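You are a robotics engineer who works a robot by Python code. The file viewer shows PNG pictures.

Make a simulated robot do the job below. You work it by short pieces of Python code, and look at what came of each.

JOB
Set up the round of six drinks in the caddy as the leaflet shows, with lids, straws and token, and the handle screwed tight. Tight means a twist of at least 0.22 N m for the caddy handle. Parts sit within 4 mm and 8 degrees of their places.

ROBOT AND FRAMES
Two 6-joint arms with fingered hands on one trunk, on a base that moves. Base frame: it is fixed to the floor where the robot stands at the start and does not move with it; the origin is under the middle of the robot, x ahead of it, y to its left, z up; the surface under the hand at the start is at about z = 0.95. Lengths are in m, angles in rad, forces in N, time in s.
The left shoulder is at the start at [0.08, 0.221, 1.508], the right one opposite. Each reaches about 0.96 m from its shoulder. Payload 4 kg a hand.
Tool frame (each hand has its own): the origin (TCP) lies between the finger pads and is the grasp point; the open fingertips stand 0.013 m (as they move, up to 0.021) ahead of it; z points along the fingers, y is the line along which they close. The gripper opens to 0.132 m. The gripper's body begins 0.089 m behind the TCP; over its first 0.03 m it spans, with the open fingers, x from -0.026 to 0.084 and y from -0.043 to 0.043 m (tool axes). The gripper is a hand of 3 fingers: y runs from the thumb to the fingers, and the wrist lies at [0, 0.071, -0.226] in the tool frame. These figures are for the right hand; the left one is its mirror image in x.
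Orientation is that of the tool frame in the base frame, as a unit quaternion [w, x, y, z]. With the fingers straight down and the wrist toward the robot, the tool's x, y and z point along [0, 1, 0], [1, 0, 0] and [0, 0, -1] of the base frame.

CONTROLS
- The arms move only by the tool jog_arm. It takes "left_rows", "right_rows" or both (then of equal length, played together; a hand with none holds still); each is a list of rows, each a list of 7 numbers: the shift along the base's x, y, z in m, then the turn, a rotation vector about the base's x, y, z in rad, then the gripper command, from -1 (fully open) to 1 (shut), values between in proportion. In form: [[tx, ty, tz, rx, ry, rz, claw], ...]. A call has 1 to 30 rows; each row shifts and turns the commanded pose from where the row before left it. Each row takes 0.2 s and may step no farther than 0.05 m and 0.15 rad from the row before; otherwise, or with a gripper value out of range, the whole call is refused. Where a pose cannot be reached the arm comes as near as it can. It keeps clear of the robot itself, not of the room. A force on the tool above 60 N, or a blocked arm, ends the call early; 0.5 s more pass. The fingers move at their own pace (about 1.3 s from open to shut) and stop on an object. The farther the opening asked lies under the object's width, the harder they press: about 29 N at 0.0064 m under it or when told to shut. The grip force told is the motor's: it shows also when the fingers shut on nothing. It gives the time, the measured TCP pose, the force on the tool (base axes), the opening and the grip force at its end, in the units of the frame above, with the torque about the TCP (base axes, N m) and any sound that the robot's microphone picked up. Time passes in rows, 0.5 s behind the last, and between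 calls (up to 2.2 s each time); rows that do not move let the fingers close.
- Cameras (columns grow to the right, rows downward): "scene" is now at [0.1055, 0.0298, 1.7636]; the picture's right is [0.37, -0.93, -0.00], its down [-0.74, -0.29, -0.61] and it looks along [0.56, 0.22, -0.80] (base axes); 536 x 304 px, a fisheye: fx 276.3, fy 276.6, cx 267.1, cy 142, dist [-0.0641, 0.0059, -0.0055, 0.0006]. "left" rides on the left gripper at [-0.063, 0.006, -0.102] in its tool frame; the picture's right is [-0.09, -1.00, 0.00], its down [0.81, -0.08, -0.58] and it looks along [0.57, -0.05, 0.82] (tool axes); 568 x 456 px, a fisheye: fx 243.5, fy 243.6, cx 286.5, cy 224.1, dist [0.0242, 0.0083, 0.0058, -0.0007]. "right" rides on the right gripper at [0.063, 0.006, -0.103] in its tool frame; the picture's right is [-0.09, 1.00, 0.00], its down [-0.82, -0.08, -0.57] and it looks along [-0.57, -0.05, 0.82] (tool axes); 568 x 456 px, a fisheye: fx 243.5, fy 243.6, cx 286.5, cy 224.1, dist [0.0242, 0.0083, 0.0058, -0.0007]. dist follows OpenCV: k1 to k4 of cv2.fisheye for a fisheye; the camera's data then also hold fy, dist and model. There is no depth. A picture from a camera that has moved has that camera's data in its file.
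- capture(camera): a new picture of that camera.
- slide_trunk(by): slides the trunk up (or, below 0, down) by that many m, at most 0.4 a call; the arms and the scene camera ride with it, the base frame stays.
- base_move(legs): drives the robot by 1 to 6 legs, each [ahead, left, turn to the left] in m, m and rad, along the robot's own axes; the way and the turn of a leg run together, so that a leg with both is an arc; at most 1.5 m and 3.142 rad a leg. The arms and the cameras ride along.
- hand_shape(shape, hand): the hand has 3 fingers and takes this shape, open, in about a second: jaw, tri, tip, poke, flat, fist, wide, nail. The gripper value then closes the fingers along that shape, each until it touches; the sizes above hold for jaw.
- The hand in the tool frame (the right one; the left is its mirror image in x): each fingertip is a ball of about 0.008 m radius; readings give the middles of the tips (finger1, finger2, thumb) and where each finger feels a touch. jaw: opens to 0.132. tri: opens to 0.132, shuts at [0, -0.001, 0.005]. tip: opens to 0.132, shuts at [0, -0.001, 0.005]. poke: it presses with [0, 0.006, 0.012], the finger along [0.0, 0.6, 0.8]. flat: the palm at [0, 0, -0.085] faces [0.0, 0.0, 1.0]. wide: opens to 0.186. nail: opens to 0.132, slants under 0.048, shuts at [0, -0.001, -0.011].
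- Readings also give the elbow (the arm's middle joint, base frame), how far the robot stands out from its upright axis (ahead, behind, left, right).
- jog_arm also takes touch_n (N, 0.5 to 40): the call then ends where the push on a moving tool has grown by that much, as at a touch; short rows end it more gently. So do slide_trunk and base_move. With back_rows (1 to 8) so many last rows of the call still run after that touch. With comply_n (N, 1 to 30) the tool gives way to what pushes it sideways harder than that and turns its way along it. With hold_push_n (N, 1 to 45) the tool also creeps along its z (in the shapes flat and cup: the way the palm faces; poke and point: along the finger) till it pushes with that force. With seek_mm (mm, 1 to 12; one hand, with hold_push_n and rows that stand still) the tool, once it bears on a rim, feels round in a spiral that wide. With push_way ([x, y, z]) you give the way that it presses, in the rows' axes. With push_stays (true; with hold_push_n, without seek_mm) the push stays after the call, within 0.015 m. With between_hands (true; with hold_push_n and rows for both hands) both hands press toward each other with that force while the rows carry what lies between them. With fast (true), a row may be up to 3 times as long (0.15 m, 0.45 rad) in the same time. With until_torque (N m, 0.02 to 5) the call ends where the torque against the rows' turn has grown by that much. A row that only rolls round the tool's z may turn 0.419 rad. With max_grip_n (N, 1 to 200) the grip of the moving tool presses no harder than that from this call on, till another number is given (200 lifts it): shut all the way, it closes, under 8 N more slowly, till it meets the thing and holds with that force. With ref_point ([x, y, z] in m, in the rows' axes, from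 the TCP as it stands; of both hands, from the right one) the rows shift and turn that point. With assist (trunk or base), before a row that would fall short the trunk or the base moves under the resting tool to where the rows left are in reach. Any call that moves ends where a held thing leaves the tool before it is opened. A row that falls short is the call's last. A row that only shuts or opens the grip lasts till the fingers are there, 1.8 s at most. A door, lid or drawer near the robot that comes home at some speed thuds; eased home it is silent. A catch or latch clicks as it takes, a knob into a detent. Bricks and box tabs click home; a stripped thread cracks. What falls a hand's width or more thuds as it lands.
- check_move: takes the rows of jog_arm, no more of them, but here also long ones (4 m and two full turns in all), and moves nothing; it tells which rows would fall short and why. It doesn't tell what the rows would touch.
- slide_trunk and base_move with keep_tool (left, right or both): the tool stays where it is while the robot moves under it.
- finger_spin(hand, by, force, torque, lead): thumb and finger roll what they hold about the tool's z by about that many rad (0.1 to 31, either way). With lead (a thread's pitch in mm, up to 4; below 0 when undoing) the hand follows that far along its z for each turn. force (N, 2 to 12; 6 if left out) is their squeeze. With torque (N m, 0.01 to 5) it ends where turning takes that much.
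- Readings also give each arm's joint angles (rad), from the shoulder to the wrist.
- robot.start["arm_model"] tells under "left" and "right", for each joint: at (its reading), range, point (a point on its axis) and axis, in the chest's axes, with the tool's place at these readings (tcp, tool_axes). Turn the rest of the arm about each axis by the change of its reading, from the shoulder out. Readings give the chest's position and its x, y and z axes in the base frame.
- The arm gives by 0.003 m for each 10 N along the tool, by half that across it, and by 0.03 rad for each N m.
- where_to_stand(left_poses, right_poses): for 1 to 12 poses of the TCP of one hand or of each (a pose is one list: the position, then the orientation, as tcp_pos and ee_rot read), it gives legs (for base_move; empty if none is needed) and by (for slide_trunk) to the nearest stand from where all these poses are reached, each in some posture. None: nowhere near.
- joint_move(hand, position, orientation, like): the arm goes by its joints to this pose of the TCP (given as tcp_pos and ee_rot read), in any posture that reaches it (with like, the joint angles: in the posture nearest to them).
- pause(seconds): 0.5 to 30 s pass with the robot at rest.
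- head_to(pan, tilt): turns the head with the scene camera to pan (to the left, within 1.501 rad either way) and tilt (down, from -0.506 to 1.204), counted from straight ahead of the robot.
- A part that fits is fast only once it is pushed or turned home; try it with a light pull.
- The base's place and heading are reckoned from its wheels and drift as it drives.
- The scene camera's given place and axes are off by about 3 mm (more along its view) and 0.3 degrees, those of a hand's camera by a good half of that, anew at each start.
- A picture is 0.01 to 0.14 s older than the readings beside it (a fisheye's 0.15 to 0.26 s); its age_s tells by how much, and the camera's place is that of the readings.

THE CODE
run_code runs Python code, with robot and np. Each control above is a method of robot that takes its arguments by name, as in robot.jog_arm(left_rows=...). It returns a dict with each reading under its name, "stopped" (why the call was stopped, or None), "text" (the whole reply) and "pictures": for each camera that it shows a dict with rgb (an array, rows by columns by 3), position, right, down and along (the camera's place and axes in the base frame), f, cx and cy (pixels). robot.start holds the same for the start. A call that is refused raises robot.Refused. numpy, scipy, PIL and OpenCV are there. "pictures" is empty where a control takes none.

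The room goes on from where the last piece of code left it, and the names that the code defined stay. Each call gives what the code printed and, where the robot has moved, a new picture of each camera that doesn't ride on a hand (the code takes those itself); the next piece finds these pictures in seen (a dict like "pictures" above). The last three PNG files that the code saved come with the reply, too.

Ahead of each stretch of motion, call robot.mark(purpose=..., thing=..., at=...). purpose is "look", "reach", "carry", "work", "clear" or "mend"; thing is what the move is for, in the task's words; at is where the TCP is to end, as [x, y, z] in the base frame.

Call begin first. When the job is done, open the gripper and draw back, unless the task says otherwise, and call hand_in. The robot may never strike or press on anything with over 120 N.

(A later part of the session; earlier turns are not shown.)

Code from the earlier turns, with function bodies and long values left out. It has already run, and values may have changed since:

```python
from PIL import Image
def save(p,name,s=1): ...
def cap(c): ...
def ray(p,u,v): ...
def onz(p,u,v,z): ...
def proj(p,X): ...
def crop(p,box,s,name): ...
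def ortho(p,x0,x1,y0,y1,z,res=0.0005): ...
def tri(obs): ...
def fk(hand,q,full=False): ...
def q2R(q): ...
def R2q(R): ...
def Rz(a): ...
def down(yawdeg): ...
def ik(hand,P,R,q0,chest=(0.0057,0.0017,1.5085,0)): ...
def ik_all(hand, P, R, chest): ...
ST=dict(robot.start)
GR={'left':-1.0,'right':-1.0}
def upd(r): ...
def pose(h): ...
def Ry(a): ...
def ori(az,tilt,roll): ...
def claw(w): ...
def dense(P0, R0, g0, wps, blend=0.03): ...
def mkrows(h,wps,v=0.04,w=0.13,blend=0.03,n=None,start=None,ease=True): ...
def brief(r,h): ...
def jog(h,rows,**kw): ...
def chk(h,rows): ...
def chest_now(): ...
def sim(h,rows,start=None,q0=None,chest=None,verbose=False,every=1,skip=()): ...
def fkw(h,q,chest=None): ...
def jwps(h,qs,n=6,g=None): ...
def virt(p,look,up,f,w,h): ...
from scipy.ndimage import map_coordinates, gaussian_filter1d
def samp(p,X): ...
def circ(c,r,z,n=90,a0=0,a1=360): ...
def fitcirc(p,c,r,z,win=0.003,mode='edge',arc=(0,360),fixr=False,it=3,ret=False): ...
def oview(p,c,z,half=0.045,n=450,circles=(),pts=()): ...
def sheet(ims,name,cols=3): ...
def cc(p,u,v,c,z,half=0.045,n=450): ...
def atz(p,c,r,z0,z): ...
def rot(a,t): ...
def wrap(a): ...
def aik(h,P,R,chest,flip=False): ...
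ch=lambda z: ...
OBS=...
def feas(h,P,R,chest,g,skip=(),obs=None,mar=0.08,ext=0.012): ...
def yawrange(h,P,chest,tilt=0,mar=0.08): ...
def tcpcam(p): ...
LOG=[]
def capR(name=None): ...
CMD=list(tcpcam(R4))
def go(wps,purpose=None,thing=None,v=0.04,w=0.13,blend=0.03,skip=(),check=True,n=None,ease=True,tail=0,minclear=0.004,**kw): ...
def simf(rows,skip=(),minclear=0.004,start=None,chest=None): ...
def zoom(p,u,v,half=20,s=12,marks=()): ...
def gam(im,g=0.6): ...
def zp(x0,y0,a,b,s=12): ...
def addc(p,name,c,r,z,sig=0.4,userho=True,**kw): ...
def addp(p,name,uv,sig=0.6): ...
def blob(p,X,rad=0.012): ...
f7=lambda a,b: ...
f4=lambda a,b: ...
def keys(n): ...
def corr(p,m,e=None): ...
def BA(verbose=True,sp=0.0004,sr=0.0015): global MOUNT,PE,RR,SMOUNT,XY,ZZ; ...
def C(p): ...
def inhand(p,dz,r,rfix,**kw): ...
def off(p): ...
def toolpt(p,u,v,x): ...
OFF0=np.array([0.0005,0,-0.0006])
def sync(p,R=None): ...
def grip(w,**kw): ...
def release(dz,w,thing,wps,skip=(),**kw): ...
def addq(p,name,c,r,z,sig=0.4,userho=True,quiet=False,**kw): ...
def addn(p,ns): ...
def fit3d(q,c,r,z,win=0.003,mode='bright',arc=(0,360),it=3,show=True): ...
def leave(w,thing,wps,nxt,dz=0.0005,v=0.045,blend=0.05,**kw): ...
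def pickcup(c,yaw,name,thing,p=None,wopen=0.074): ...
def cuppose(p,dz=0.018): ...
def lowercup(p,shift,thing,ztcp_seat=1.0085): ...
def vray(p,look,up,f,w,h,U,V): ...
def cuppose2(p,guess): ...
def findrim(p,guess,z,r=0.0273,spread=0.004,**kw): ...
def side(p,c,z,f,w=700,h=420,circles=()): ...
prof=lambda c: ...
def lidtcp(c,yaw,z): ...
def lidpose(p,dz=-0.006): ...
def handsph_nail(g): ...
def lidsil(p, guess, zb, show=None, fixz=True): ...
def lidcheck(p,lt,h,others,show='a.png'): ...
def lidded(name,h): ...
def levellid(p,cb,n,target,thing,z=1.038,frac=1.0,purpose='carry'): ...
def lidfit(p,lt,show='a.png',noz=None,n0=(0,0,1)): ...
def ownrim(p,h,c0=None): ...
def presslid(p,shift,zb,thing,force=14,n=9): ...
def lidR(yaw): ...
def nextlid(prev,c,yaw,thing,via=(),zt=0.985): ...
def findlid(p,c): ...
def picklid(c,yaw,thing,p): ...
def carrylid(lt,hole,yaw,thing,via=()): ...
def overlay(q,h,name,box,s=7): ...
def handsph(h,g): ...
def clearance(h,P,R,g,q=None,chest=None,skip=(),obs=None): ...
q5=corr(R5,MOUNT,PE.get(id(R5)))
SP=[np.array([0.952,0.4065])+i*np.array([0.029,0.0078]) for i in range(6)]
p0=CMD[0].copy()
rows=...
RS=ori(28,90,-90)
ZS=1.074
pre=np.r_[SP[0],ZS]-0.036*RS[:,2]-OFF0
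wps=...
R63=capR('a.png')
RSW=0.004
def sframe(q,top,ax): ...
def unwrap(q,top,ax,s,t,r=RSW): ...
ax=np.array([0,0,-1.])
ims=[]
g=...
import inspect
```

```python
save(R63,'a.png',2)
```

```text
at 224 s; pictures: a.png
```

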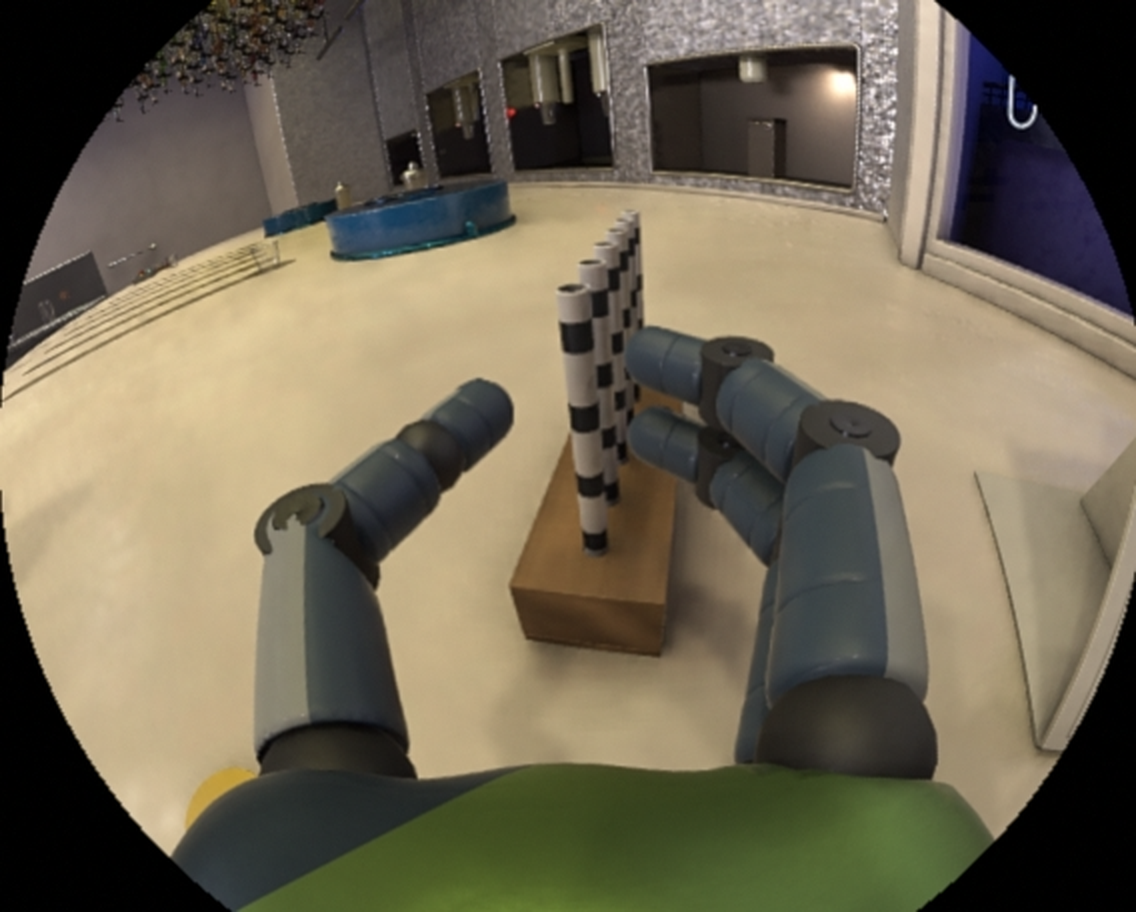

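```python
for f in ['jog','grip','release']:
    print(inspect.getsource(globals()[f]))
print(len(LOG)); 
for i,p in enumerate(LOG[-8:]): print(len(LOG)-8+i,p['position'].round(3),np.round(p['along'],2))
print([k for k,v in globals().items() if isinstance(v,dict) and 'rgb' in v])
crop(R63,(250,90,350,290),6,'a.png')
```

```text
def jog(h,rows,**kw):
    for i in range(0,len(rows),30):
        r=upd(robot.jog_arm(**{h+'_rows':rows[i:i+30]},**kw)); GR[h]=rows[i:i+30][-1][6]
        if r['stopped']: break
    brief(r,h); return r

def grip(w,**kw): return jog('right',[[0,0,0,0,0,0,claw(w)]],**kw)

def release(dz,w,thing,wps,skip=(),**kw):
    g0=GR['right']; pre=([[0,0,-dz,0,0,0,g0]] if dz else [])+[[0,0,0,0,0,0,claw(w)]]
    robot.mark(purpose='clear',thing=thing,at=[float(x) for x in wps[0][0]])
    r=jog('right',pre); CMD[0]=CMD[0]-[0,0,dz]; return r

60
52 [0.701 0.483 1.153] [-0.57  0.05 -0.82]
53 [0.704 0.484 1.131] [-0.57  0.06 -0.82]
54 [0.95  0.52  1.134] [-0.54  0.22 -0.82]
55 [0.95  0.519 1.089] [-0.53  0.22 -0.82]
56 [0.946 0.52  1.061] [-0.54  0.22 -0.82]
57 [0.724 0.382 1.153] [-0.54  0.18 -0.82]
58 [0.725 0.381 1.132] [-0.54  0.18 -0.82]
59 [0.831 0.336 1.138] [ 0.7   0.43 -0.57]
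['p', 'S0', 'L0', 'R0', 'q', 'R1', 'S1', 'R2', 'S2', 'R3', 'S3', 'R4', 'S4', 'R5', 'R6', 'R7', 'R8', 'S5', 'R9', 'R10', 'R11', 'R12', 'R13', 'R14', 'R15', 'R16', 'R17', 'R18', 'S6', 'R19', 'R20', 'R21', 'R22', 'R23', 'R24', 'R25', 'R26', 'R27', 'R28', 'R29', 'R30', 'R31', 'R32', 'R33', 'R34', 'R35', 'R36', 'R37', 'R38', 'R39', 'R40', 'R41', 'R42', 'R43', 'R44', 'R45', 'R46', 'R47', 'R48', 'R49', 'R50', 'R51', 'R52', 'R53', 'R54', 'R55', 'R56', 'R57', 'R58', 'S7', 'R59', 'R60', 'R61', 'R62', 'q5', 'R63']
at 224 s; pictures: a.png
```

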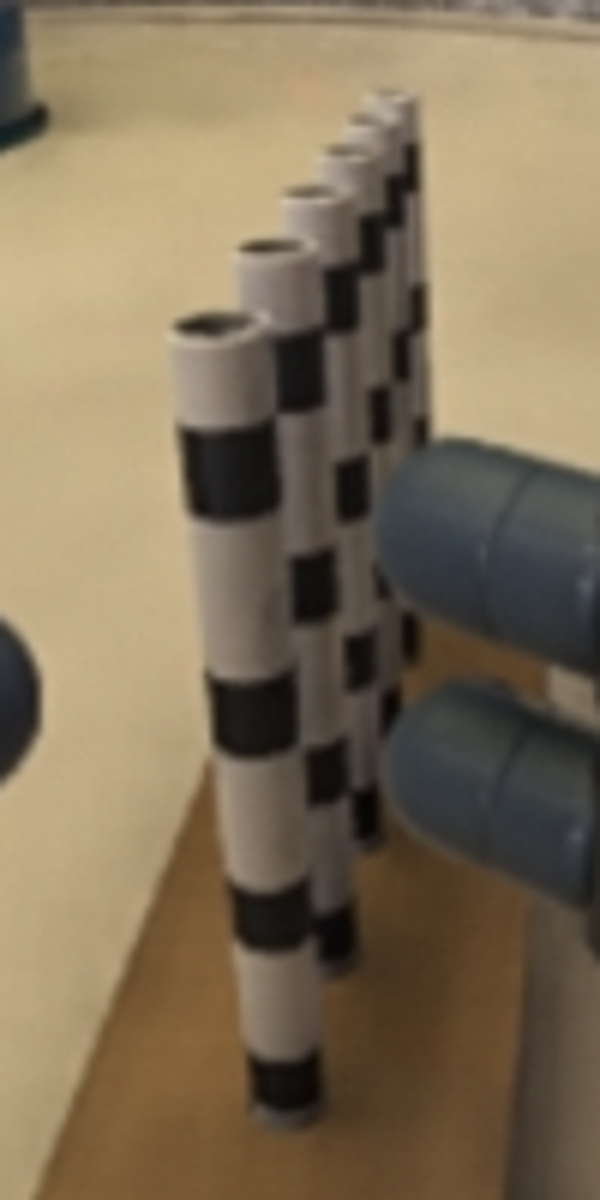

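```python
names=[k for k,v in globals().items() if isinstance(v,dict) and 'rgb' in v and k[0] in 'RSL' and k[1:].isdigit()]
X=np.r_[SP[0],1.092]
cand=[]
for n in names:
    q=C(globals()[n]); uv=proj(q,X); d=X-q['position']; ang=np.degrees(np.arccos(d@q['along']/np.linalg.norm(d)))
    h,w=q['rgb'].shape[:2]
    if 10<uv[0]<w-10 and 10<uv[1]<h-10 and ang<66: cand.append(n); print(n,uv.round(0),round(np.linalg.norm(d),3),round(ang),np.round(d/np.linalg.norm(d),2))
```

```text
S0 [255.  62.] 1.147 17 [ 0.74  0.33 -0.59]
S1 [256.  62.] 1.147 17 [ 0.74  0.33 -0.59]
R2 [ 86. 274.] 0.549 48 [ 0.36  0.87 -0.34]
S2 [256.  62.] 1.147 17 [ 0.74  0.33 -0.59]
R3 [ 86. 273.] 0.549 47 [ 0.36  0.87 -0.34]
S3 [363. 133.] 0.931 20 [ 0.69  0.07 -0.72]
R4 [ 86. 273.] 0.548 47 [ 0.36  0.87 -0.34]
S4 [363. 133.] 0.931 20 [ 0.69  0.07 -0.72]
R5 [ 64. 366.] 0.471 60 [ 0.37  0.92 -0.15]
R6 [ 48. 400.] 0.466 66 [ 0.38  0.92 -0.02]
S5 [363. 133.] 0.93 20 [ 0.69  0.06 -0.72]
R9 [231. 436.] 0.736 50 [ 0.15  0.98 -0.1 ]
R15 [349. 440.] 0.746 51 [ 0.05  1.   -0.08]
S6 [363. 133.] 0.931 20 [ 0.69  0.06 -0.72]
R28 [ 39. 368.] 0.498 64 [ 0.59  0.8  -0.1 ]
R51 [ 87. 440.] 0.585 65 [0.4  0.92 0.  ]
S7 [363. 132.] 0.931 20 [ 0.69  0.06 -0.72]
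R63 [283. 151.] 0.147 17 [ 0.82  0.48 -0.31]
at 224 s; pictures: none, as the robot has not moved
```

```python
q=C(R63)
ims=[zoom(R63,296,300,50,9)]
for n in ['R2','R5','R28','R9','S7']:
    qq=C(globals()[n]); ims.append(Image.fromarray(virt(qq,np.r_[SP[2],1.04],[0,0,1],2000,450,450)))
ims[0].save('a.png'); sheet(ims[1:],'b.png',3)
```

```text
at 224 s; pictures: a.png, b.png
```

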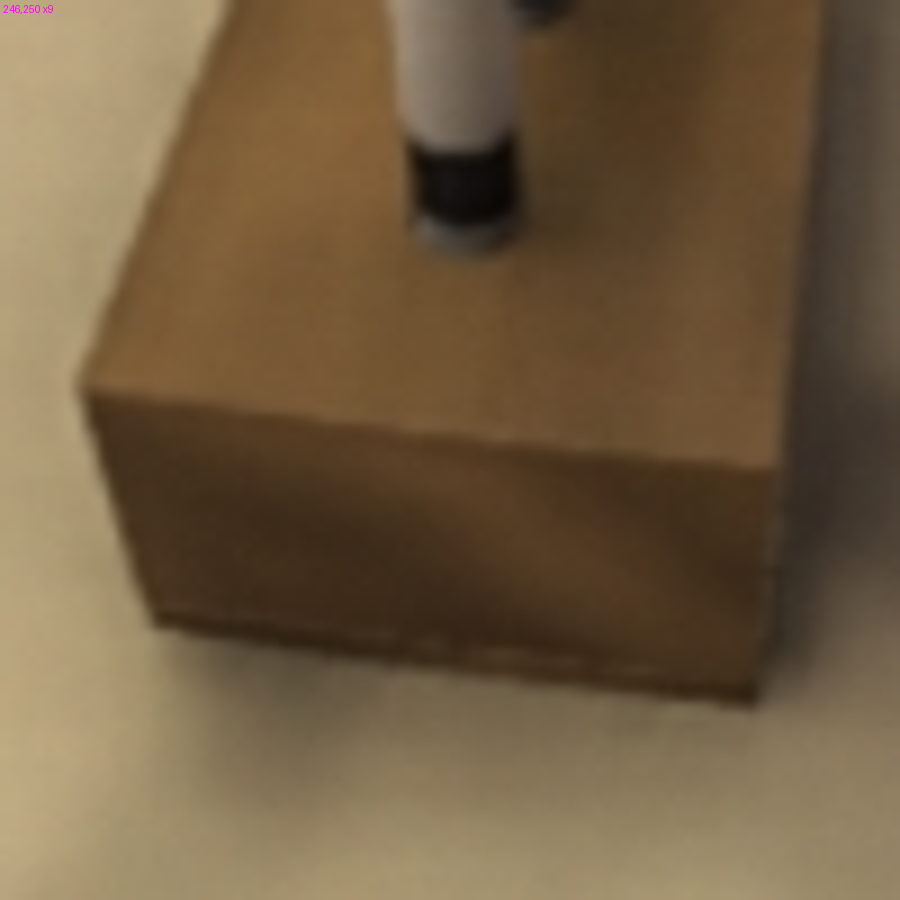

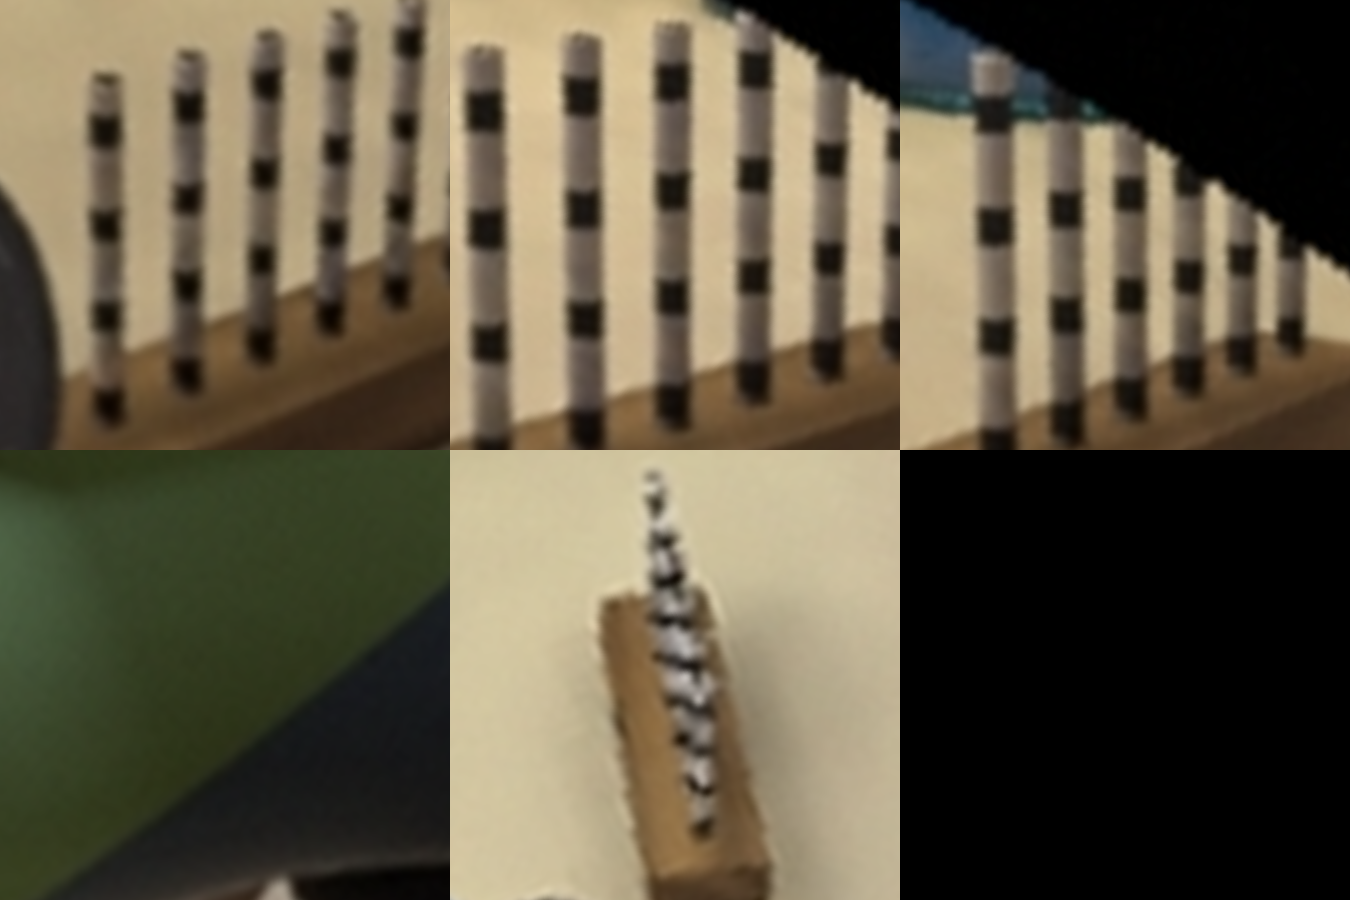

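```python
q=C(R63)
f=lambda x,y:(246+x/9-.5,250+y/9-.5)
BLr=onz(q,*f(156,628),0.95); BRr=onz(q,*f(758,708),0.95); print(BLr,BRr,np.linalg.norm(BLr-BRr),np.degrees(np.arctan2(*(BLr-BRr)[[1,0]]))-90)
def atxy(q,u,v,xy):
    d=ray(q,u,v); o=q['position']; t=((np.array(xy[:2])-o[:2])@d[:2])/(d[:2]@d[:2]); X=o+t*d; return X
print(atxy(q,*f(78,390),BLr),atxy(q,*f(778,468),BRr))
for z in (0.982,0.984,0.986): print(z,onz(q,*f(467,253),z))
# straw top
g=lambda x,y:(250+x/6-.5,90+y/6-.5)
tops=[g(216,325),g(274,246),g(316,192),g(350,150),g(374,121),g(393,95)]
for z in (1.092,1.094,1.096): print(z,[onz(q,*t,z)[:2].round(4) for t in tops])
# edges of straw 0
def edges(q,top,ax,ss,tw=0.008):
    t=np.linspace(-tw,tw,81); e1,e2=sframe(q,top,ax); X=top+ss[:,None,None]*ax+t[None,:,None]*e2; return t,samp(q,X)
t,im=edges(q,np.r_[SP[0]+[0.001,-0.002],1.096],np.array([0,0,-1.]),np.arange(-0.01,0.12,0.0002))
Image.fromarray(im.clip(0,255).astype(np.uint8)).resize((162,1300)).save('a.png')
```

```text
[0.9195 0.4258 0.95  ] [0.9351 0.3679 0.95  ] 0.06000463024003998 15.067047300870513
[0.9192 0.4262 0.9892] [0.9352 0.3678 0.9894]
0.982 [0.9529 0.4054 0.982 ]
0.984 [0.9514 0.4045 0.984 ]
0.986 [0.9498 0.4036 0.986 ]
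1.092 [array([0.9662, 0.4121]), array([1.0002, 0.4217]), array([1.0332, 0.4306]), array([1.0677, 0.4399]), array([1.0984, 0.448 ]), array([1.1329, 0.4577])]
1.094 [array([0.9602, 0.4088]), array([0.9928, 0.4179]), array([1.0243, 0.4265]), array([1.0573, 0.4353]), array([1.0867, 0.443 ]), array([1.1197, 0.4523])]
1.096 [array([0.9543, 0.4054]), array([0.9854, 0.4141]), array([1.0155, 0.4223]), array([1.047 , 0.4307]), array([1.075 , 0.4381]), array([1.1064, 0.447 ])]
at 224 s; pictures: a.png
```

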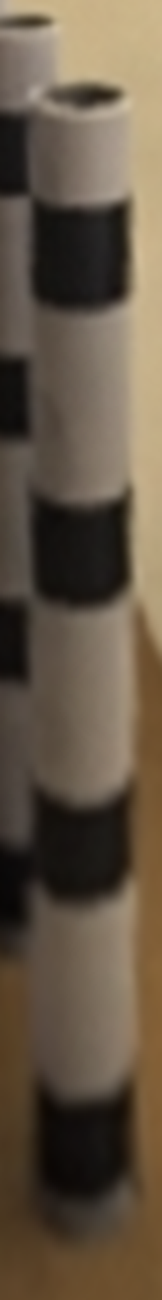

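```python
dirS=np.array([np.cos(np.radians(15.07)),np.sin(np.radians(15.07))])
SP=[np.array([0.9515,0.4037])+0.03*i*dirS for i in range(6)]
for i in range(6): OBS['s%d'%i]=(SP[i][0],SP[i][1],0.005,1.097)
RSW=0.0049; ZTOP=1.097; ZS=1.077
GT=np.array([0,-0.0005,0.0045])
P,R=tcpcam(R63); print(P,R.round(3))
tgt=np.r_[SP[0],ZS]-RS@GT
d=tgt-P; print(d)
r=go([(CMD[0]+d,RS,claw(0.028))],'reach','straw 1',v=0.015,skip=('s0',),tail=2)
R64=capR('a.png')
```

```text
[0.9187 0.3896 1.0749] [[ 0.003  0.469  0.883]
 [ 0.    -0.883  0.469]
 [ 1.    -0.001 -0.003]]
[0.0291 0.0116 0.0021]
6 rows; joint margin 1.06  ext 0.128 elbow z 1.09 dq 0.04 {'s1': (0.019, 3)}
right stop: None pos [0.95   0.4004 1.0763] z [ 0.883  0.469 -0.005] F [0.9, -0.4, 0.1] T [-0.03, -0.03, 0.0] w 0.0289 gf 0.1 q [-0.04  0.18  0.    1.44  1.53 -0.9   0.07] chest z 1.4595 t 225.1
    right joints allow a turn about the tool's z of: [1.222, -4.363]
cam-tcp [0.9502 0.4    1.0748] minus reading [ 0.2 -0.4 -1.5] minus cmd [ 1.4 -1.1 -1.8] rot vs read/cmd (mrad) [-0.2 -1.2 -1.2] [-1.5  4.3 -1.3]
at 225 s; pictures: scene, a.png
```

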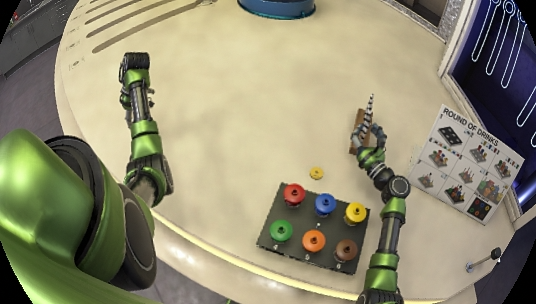

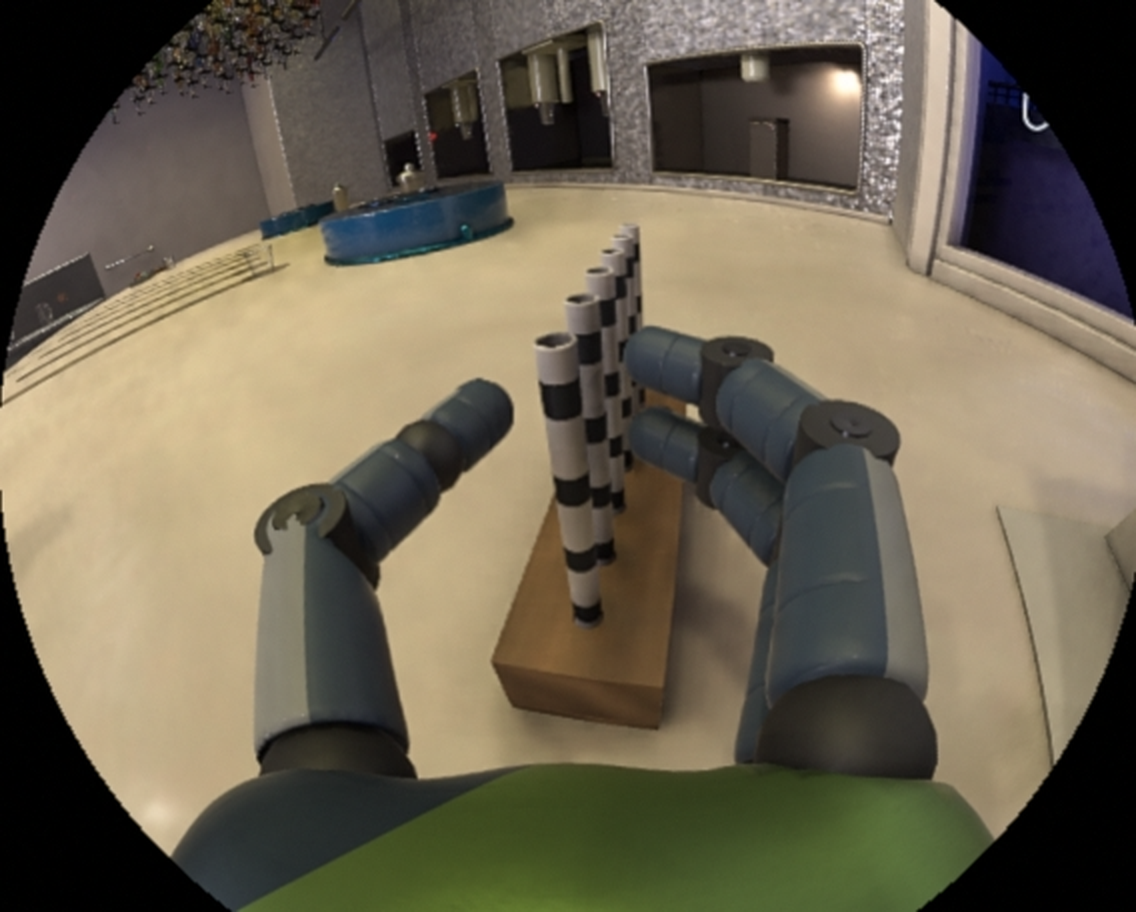

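```python
from scipy.optimize import least_squares
from scipy.ndimage import gaussian_filter1d
def axv(a): v=np.array([a[0],a[1],-1.]); return v/np.linalg.norm(v)
def lum(I): return I@np.array([0.2,0.3,0.5])
def smeas(q,top,ax,edges_,lat):
    """pixel measurements of band edges (along) and band sides (lateral)"""
    e1,e2=sframe(q,top,ax); M=[]
    for s0 in edges_:
        sg=-1 if (round(s0*1000)%30)==10 else 1
        s=s0+np.linspace(-0.004,0.004,81); _,I=unwrap(q,top,ax,s,np.linspace(-0.002,0.002,9),r=RSW); L=lum(I).mean(1)
        g=gaussian_filter1d(L,3,order=1)*sg; k=int(np.argmax(g[5:-5]))+5; lo=max(k-12,0); hi=min(k+13,81); w=np.clip(g[lo:hi]-0.3*g[k],0,None)
        if g[k]<0.5: continue
        sm=(w*s[lo:hi]).sum()/w.sum(); M.append(('a',s0,proj(q,top+sm*ax+RSW*e1),g[k]))
    for s0,sides in lat:
        t=np.linspace(-0.009,0.009,181); ss=s0+np.linspace(-0.0015,0.0015,7)
        # plane through the axis; shift along s so that the sample lies mid-band on the silhouette
        X=top+ss[:,None,None]*ax+t[None,:,None]*e2; L=lum(samp(q,X)).mean(0); g=gaussian_filter1d(L,3,order=1)
        for sd in sides:
            m=(t*sd>0.002)&(t*sd<0.008); gg=np.where(m,g*sd,0); k=int(np.argmax(gg)); lo=max(k-10,0); hi=k+11; w=np.clip(gg[lo:hi]-0.3*gg[k],0,None)
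            if gg[k]<0.3: continue
            tm=(w*t[lo:hi]).sum()/w.sum(); M.append(('l',(s0,sd),proj(q,top+s0*ax+tm*e2),gg[k]))
    return M
def sfit(q,top,a=(0,0),edges_=(.01,.02,.04,.05,.07,.08,.10),lat=((.015,(-1,1)),(.045,(-1,1)),(.075,(-1,1)),(.105,(-1,1))),sa=None,a0=None,it=4,verb=True,sr=0.001):
    x=np.r_[top,a,RSW,0.]; a0=np.array(a if a0 is None else a0,float)
    for _ in range(it):
        M=smeas(q,x[:3],axv(x[3:5]),edges_,lat)
        def res(x):
            top=x[:3]; ax=axv(x[3:5]); e1,e2=sframe(q,top,ax); out=[]
            for k,s0,uv,w in M:
                if k=='a':
                    s=s0+x[6]*(1 if (round(s0*1000)%30)==10 else -1); X=top+s*ax+RSW*e1; d=proj(q,X+0.001*ax)-proj(q,X)
                    out.append((proj(q,X)-uv)@d/np.linalg.norm(d)/0.2)
                else:
                    X=top+s0[0]*ax+s0[1]*x[5]*e2; d=proj(q,X+0.001*ax)-proj(q,X); n=np.array([-d[1],d[0]])/np.linalg.norm(d)
                    out.append((proj(q,X)-uv)@n/0.3)
            out+=[(x[5]-RSW)/sr,x[6]/0.0005]
            if sa: out+=list((x[3:5]-a0)/sa)
            return np.array(out)
        s=least_squares(res,x,x_scale=[1e-3]*3+[1e-2]*2+[1e-3]*2,loss='soft_l1'); x=s.x
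    cov=np.linalg.inv(s.jac.T@s.jac)
    if verb: print('top',x[:3].round(4),'lean(deg)',np.degrees(x[3:5]).round(2),'r %.4f'%x[5],'db %.4f'%x[6],'sd',(np.sqrt(np.diag(cov))[:5]*1e3).round(1),'res',s.fun.round(1))
    return x[:3],axv(x[3:5])
def intool(q,top,ax):
    P,R=tcpcam(q); t=R.T@(top-P); a=R.T@ax; s=-t[0]/a[0]; return t+s*a,a,s
for p in (R63,R64):
    q=C(p)
    for sa in (None,0.002):
        top,ax=sfit(q,np.r_[SP[0],ZTOP],sa=sa); print('  in tool',[np.round(v,4) for v in intool(p,top,ax)])
print(R64['tips'], (R64['tips']-R64['tcp'][0])@R64['tcp'][1])
```

```text
top [0.9573 0.4068 1.0952] lean(deg) [0.26 0.38] r 0.0051 db -0.0002 sd [ 1.8  1.   0.9 12.1  7.1] res [ 0.3 -0.7  0.4  0.1 -1.   0.8 -0.1 -0.4 -0.3  0.4  0.5  0.2  0.5 -0.1 -0.8  0.2 -0.4]
  in tool [array([0.    , 0.0028, 0.0423]), array([-0.9999, -0.0024,  0.0099]), np.float64(0.0204)]
top [0.9581 0.4074 1.0947] lean(deg) [-0.03  0.08] r 0.0051 db -0.0002 sd [0.4 0.3 0.3 2.  2.1] res [ 0.5 -0.5  0.1 -0.  -1.2  0.9  0.1  0.1 -0.   0.5  0.5 -0.1  0.2 -0.7 -1.2  0.2 -0.4 -0.2  0.7]
  in tool [array([0.    , 0.0027, 0.0432]), array([-1.    , -0.0001,  0.0031]), np.float64(0.02)]
top [0.9567 0.4056 1.0921] lean(deg) [-0.04 -0.07] r 0.0052 db -0.0002 sd [1.3 0.8 0.9 8.8 5.9] res [ 0.6 -0.7 -0.5  0.5  0.   0.3 -0.2 -0.2  0.  -0.2  0.4  0.2  0.7 -1.4  0.3 -0.3]
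  in tool [array([ 0.    , -0.0018,  0.0083]), array([-1.    ,  0.0015,  0.0034]), np.float64(0.0172)]
top [0.9566 0.4055 1.0921] lean(deg) [ 0.01 -0.01] r 0.0052 db -0.0002 sd [0.3 0.2 0.3 1.9 1.7] res [ 0.5 -0.7 -0.5  0.5  0.   0.3 -0.2 -0.3 -0.  -0.2  0.4  0.3  0.9 -1.3  0.3 -0.3  0.1 -0.1]
  in tool [array([ 0.    , -0.0018,  0.0082]), array([-1.    ,  0.0009,  0.0045]), np.float64(0.0173)]
[[ 0.0129  0.0213  0.0046]
 [-0.012   0.0222  0.0055]
 [ 0.0002 -0.0241  0.0045]] [[-1.0773 -0.1036 -0.9995]
 [-1.0766 -0.1161 -1.0211]
 [-1.0776 -0.0695 -1.032 ]]
at 225 s; pictures: none, as the robot has not moved
```

```python
q=C(R64)
zoom(R64,290,330,50,9).save('a.png')
q3=C(R63)
t3,a3=sfit(q3,np.r_[SP[0],ZTOP],sa=0.002,verb=False); t4,a4=sfit(q,np.r_[SP[0],ZTOP],sa=0.002,verb=False)
for k in (1,29.5/30,29/30,28.5/30,28/30):
    A=q3['position']+k*(t3-q3['position']); B=q['position']+k*(t4-q['position']); print(round(30*k,2),A.round(4),B.round(4),((A-B)*1e3).round(1))
```

```text
30 [0.9581 0.4074 1.0947] [0.9566 0.4055 1.0921] [1.5 1.9 2.6]
29.5 [0.956  0.4062 1.0955] [0.955  0.4045 1.0929] [1.  1.7 2.6]
29.0 [0.9539 0.405  1.0962] [0.9535 0.4035 1.0936] [0.4 1.5 2.5]
28.5 [0.9518 0.4038 1.0969] [0.9519 0.4025 1.0944] [-0.1  1.3  2.5]
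28.0 [0.9496 0.4026 1.0976] [0.9503 0.4015 1.0952] [-0.7  1.1  2.4]
at 225 s; pictures: a.png
```

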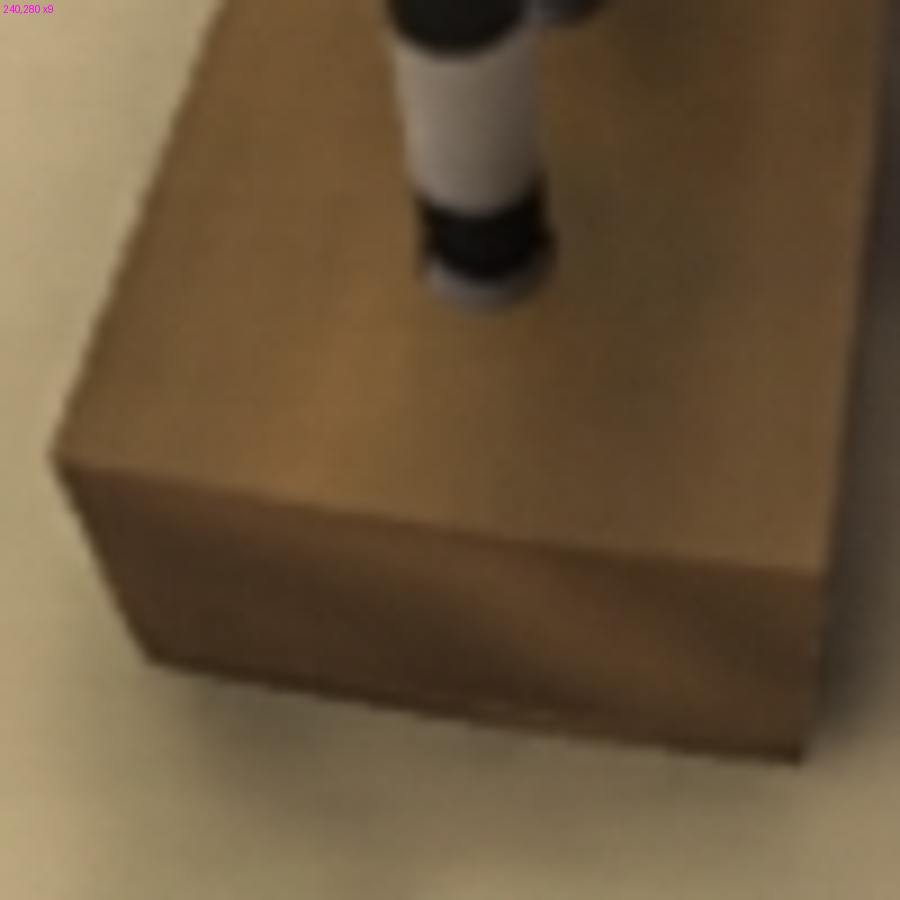

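```python
f4=lambda x,y:(240+x/9-.5,280+y/9-.5)
q=C(R64)
for z in (0.95,0.9475):
    A=onz(q,*f4(147,662),z); B=onz(q,*f4(803,766),z); print(z,A.round(4),B.round(4),np.linalg.norm(A-B).round(4))
    a_=atxy(q,*f4(50,453),A); b_=atxy(q,*f4(824,575),B); print(a_.round(4),b_.round(4),np.linalg.norm(a_-b_).round(4), onz(q,*f4(487,309),(a_[2]+b_[2])/2).round(4))
```

```text
0.95 [0.9193 0.4237 0.95  ] [0.9348 0.3663 0.95  ] 0.0595
[0.9191 0.4238 0.9894] [0.9347 0.3665 0.9882] 0.0595 [0.9462 0.3996 0.9888]
0.9475 [0.92   0.4248 0.9475] [0.9357 0.3666 0.9475] 0.0603
[0.9199 0.4249 0.9874] [0.9357 0.3667 0.9862] 0.0603 [0.9473 0.4003 0.9868]
at 225 s; pictures: none, as the robot has not moved
```

```python
U=0.0095
def smeas(q,top,ax,edges_,lat):
    e1,e2=sframe(q,top,ax); M=[]
    for n in edges_:
        s0=n*U; sg=-1 if n%3==1 else 1
        s=s0+np.linspace(-0.004,0.004,81); _,I=unwrap(q,top,ax,s,np.linspace(-0.002,0.002,9),r=RSW); L=lum(I).mean(1)
        g=gaussian_filter1d(L,3,order=1)*sg; k=int(np.argmax(g[5:-5]))+5; lo=max(k-12,0); hi=min(k+13,81); w=np.clip(g[lo:hi]-0.3*g[k],0,None)
        if g[k]<0.4: continue
        sm=(w*s[lo:hi]).sum()/w.sum(); M.append(('a',(s0,sg),proj(q,top+sm*ax+RSW*e1),g[k]))
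    for n,sides in lat:
        s0=n*U; t=np.linspace(-0.009,0.009,181); ss=s0+np.linspace(-0.0015,0.0015,7)
        X=top+ss[:,None,None]*ax+t[None,:,None]*e2; L=lum(samp(q,X)).mean(0); g=gaussian_filter1d(L,3,order=1)
        for sd in sides:
            m=(t*sd>0.002)&(t*sd<0.008); gg=np.where(m,g*sd,0); k=int(np.argmax(gg)); lo=max(k-10,0); hi=k+11; w=np.clip(gg[lo:hi]-0.3*gg[k],0,None)
            if gg[k]<0.3: continue
            tm=(w*t[lo:hi]).sum()/w.sum(); M.append(('l',(s0,sd),proj(q,top+s0*ax+tm*e2),gg[k]))
    return M
BO=(-1,1)
def sfit(q,top,a=(0,0),edges_=(1,2,4,5,7,8,10),lat=((1.5,BO),(4.5,BO),(7.5,BO),(10.5,BO)),sa=None,a0=None,it=4,verb=True,sr=0.0002):
    x=np.r_[top,a,RSW,0.]; a0=np.array(a if a0 is None else a0,float)
    for _ in range(it):
        M=smeas(q,x[:3],axv(x[3:5]),edges_,lat)
        def res(x):
            top=x[:3]; ax=axv(x[3:5]); e1,e2=sframe(q,top,ax); out=[]
            for k,s0,uv,w in M:
                if k=='a':
                    X=top+(s0[0]-x[6]*s0[1])*ax+RSW*e1; d=proj(q,X+0.001*ax)-proj(q,X)
                    out.append((proj(q,X)-uv)@d/np.linalg.norm(d)/0.2)
                else:
                    X=top+s0[0]*ax+s0[1]*x[5]*e2; d=proj(q,X+0.001*ax)-proj(q,X); n=np.array([-d[1],d[0]])/np.linalg.norm(d)
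                    out.append((proj(q,X)-uv)@n/0.3)
            out+=[(x[5]-RSW)/sr,(x[6]+0.0002)/0.0002]
            if sa: out+=list((x[3:5]-a0)/sa)
            return np.array(out)
        s=least_squares(res,x,x_scale=[1e-3]*3+[1e-2]*2+[1e-3]*2,loss='soft_l1'); x=s.x
    cov=np.linalg.inv(s.jac.T@s.jac)
    if verb: print('top',x[:3].round(4),'lean(deg)',np.degrees(x[3:5]).round(2),'r %.4f'%x[5],'db %.4f'%x[6],'sd',(np.sqrt(np.diag(cov))[:5]*1e3).round(1),'res',s.fun.round(1))
    return x[:3],axv(x[3:5])
top,ax=sfit(C(R64),np.r_[SP[0],1.095],sa=0.002); t,a,s=intool(R64,top,ax); print(t,a,s)
GT=np.array([0,-0.0007,0.0047])
d=RS@(t-GT); print(d)
r=go([(CMD[0]+d+[0,0,0.0005],RS,claw(0.018))],'reach','straw 1',skip=('s0',),n=2,tail=2)
R65=capR('a.png')
top,ax=sfit(C(R65),np.r_[SP[0],1.095],sa=0.002); t,a,s=intool(R65,top,ax); print(t,a,s, R65['tips'])
```

```text
top [0.9521 0.4027 1.0944] lean(deg) [ 0.   -0.01] r 0.0050 db -0.0002 sd [0.3 0.2 0.3 1.9 1.7] res [ 0.5 -0.6 -0.5  0.6 -0.1  0.4 -0.2 -0.3  0.1 -0.1  0.4  0.   1.1 -1.4  0.4  0.2  0.  -0.1]
[ 0.     -0.0014  0.0029] [-1.      0.0008  0.0045] 0.019576160504791475
[-0.0019 -0.0002  0.    ]
4 rows; joint margin 1.12  ext 0.129 elbow z 1.10 dq 0.00 {'s1': (0.018, 1)}
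right stop: None pos [0.9474 0.4027 1.0762] z [ 0.883  0.469 -0.005] F [-0.2, 0.0, 0.1] T [0.01, -0.01, 0.0] w 0.0194 gf 0.0 q [-0.05  0.18  0.    1.44  1.52 -0.89  0.07] chest z 1.4595 t 226.0
    right joints allow a turn about the tool's z of: [1.222, -4.363]
cam-tcp [0.9485 0.4002 1.076 ] minus reading [ 1.1 -2.5 -0.2] minus cmd [ 1.6 -0.8 -1.2] rot vs read/cmd (mrad) [ 0.  -1.6  0.6] [-1.4  3.9  0.5]
top [0.9524 0.4036 1.0949] lean(deg) [-0.01  0.02] r 0.0050 db -0.0002 sd [0.3 0.2 0.3 1.9 1.8] res [ 0.5 -0.5 -0.5  0.1  0.   1.1 -0.4 -0.1  0.4 -0.3  0.3 -0.3  1.1 -1.3  0.4  0.1 -0.1  0.2]
[ 0.     -0.0011  0.0051] [-1.      0.0002  0.004 ] 0.018917211449485386 [[ 0.012   0.0167  0.0046]
 [-0.0121  0.0187  0.0051]
 [ 0.0002 -0.0169  0.0043]]
at 226 s; pictures: scene, a.png
```

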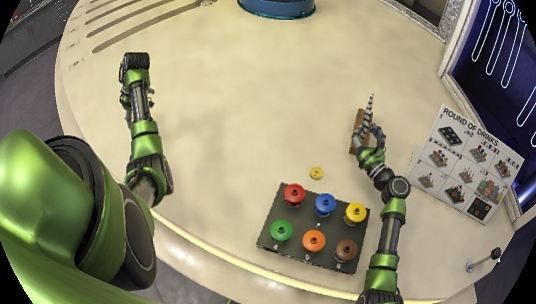

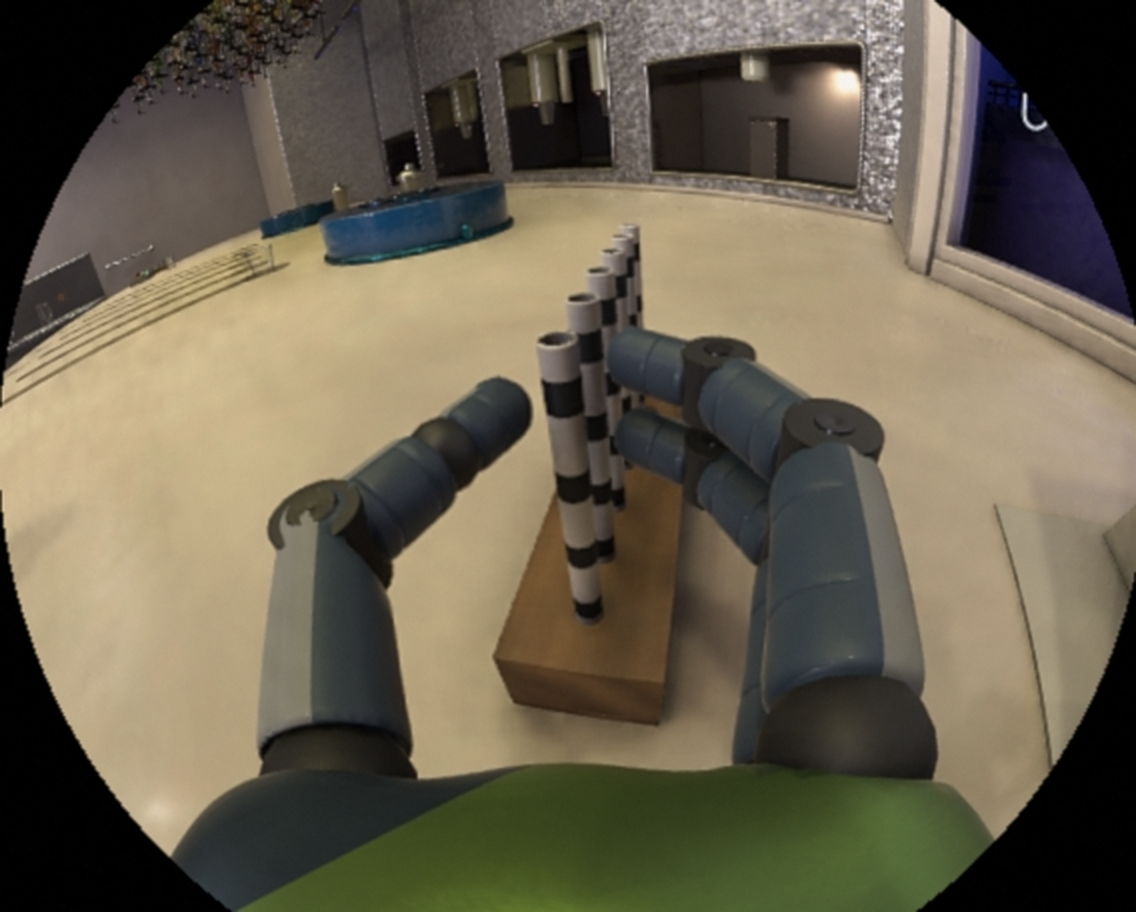

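```python
robot.mark(purpose='reach',thing='straw 1',at=[float(x) for x in CMD[0]])
r=grip(0.0,max_grip_n=3)
R66=capR('a.png')
top,ax=sfit(C(R66),np.r_[SP[0],1.095],edges_=(1,2,4,5,7,8,10),lat=((4.5,BO),(7.5,BO),(10.5,BO))); t,a,s=intool(R66,top,ax); print(t,a,s, R66['tips'])
```

```text
right stop: None pos [0.9475 0.4027 1.0764] z [ 0.883  0.469 -0.005] F [0.0, 0.0, -0.4] T [0.0, 0.01, 0.0] w 0.0063 gf 3.0 q [-0.05  0.18  0.    1.44  1.52 -0.89  0.07] chest z 1.4595 t 227.0
    right joints allow a turn about the tool's z of: [1.222, -4.363] | right_touch: [[0.0114, 0.0054, 0.0041], [-0.0111, 0.0051, 0.0046], [0.0005, -0.0044, 0.0031]]
cam-tcp [0.9486 0.4001 1.0761] minus reading [ 1.1 -2.6 -0.3] minus cmd [ 1.7 -0.8 -1.1] rot vs read/cmd (mrad) [ 0.2 -1.8  0.6] [-1.1  3.7  0.5]
top [0.9545 0.4027 1.0944] lean(deg) [-0.83  0.05] r 0.0050 db -0.0002 sd [1.1 0.7 0.7 8.5 5.9] res [ 0.1 -0.3  0.2  0.2 -0.5  0.3 -0.  -0.  -0.2  0.6  0.3 -0.7  0.6  0.2]
[0.     0.0004 0.0063] [-0.9999 -0.0069 -0.0086] 0.01833773681102776 [[ 0.0118  0.0125  0.0055]
 [-0.0118  0.0114  0.0055]
 [-0.0003 -0.0122  0.0033]]
at 227 s; pictures: scene, a.png
```

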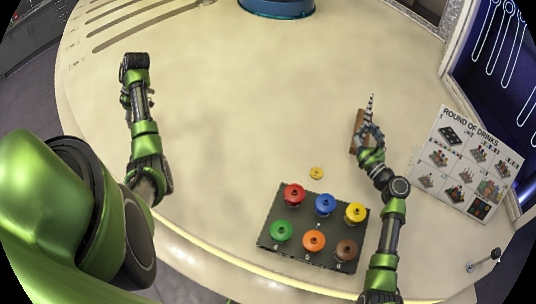

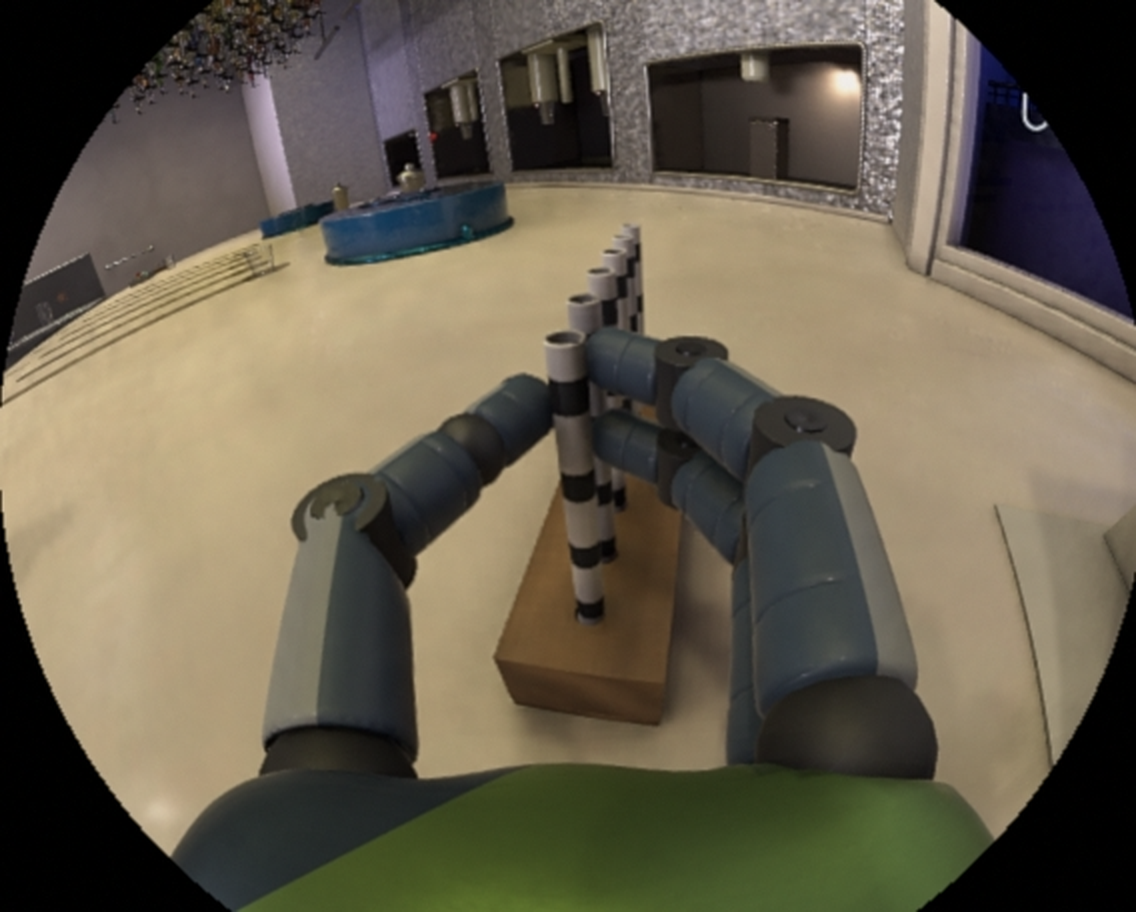

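```python
r=go([(CMD[0]+[0,0,0.02],RS,1.0)],'carry','straw 1',v=0.012,skip=('s0',),tail=2)
R67=capR('a.png')
def held(p,t0,a0,**kw):
    P,R=tcpcam(p); top=P+R@t0; a=R@a0; 
    kw.setdefault('lat',((1.5,BO),(4.5,BO),(7.5,BO),(10.5,BO)))
    top,ax=sfit(C(p),top,a=(a[0]/-a[2],a[1]/-a[2]),**kw); t,a,s=intool(p,top,ax); print('in tool',(t*1e3).round(1),'axis(mrad)',(a[1:]*1e3).round(1),'s %.4f'%s)
    return top,ax,R.T@(top-P),a
T0=t-s*a; A0=a
for p in (R66,R67): top,ax,T0,A0=held(p,T0,A0)
print(R67['tips'])
```

```text
6 rows; joint margin 1.07  ext 0.132 elbow z 1.10 dq 0.03 {'s1': (0.017, 5)}
right stop: None pos [0.9469 0.3994 1.0964] z [ 0.883  0.469 -0.005] F [1.2, 0.3, -0.1] T [0.02, 0.0, -0.01] w 0.0062 gf 3.1 q [-0.05  0.18  0.    1.51  1.48 -0.9   0.15] chest z 1.4593 t 228.3
    right joints allow a turn about the tool's z of: [1.222, -4.363] | right_touch: [-, [-0.0111, 0.0068, -0.0005], -]
cam-tcp [0.9478 0.4007 1.0958] minus reading [ 0.9  1.3 -0.6] minus cmd [ 0.9 -0.3 -1.4] rot vs read/cmd (mrad) [-1.8 -1.  -1.6] [-3.2  4.5 -1.7]
top [0.9543 0.4026 1.0946] lean(deg) [-0.73  0.07] r 0.0051 db -0.0002 sd [1.1 0.7 0.7 8.4 5.4] res [ 0.  -0.3  0.3  0.3 -0.4  0.2 -0.1  0.4 -0.7 -0.2  0.2  0.9  0.  -0.6  0.8  0.2]
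in tool [0.  0.4 6. ] axis(mrad) [-6.4 -6.8] s 0.0185
top [1.0264 0.4406 1.0594] lean(deg) [-27.56 -12.57] r 0.0064 db 0.0012 sd [ 3.7  2.2  2.9 61.  34.3] res [ -0.6   0.4   4.6  -0.8 -15.9   1.5  -2.8   1.1   0.8   0.3  -2.7   1.2  -0.6   7.4   6.8]
in tool [  0.    2.6 107. ] axis(mrad) [ -28.3 -461.7] s -0.0405
[[ 0.0125  0.0091  0.0036]
 [-0.0127  0.0107  0.0035]
 [ 0.0003 -0.0092  0.0028]]
at 228 s; pictures: scene, a.png
```

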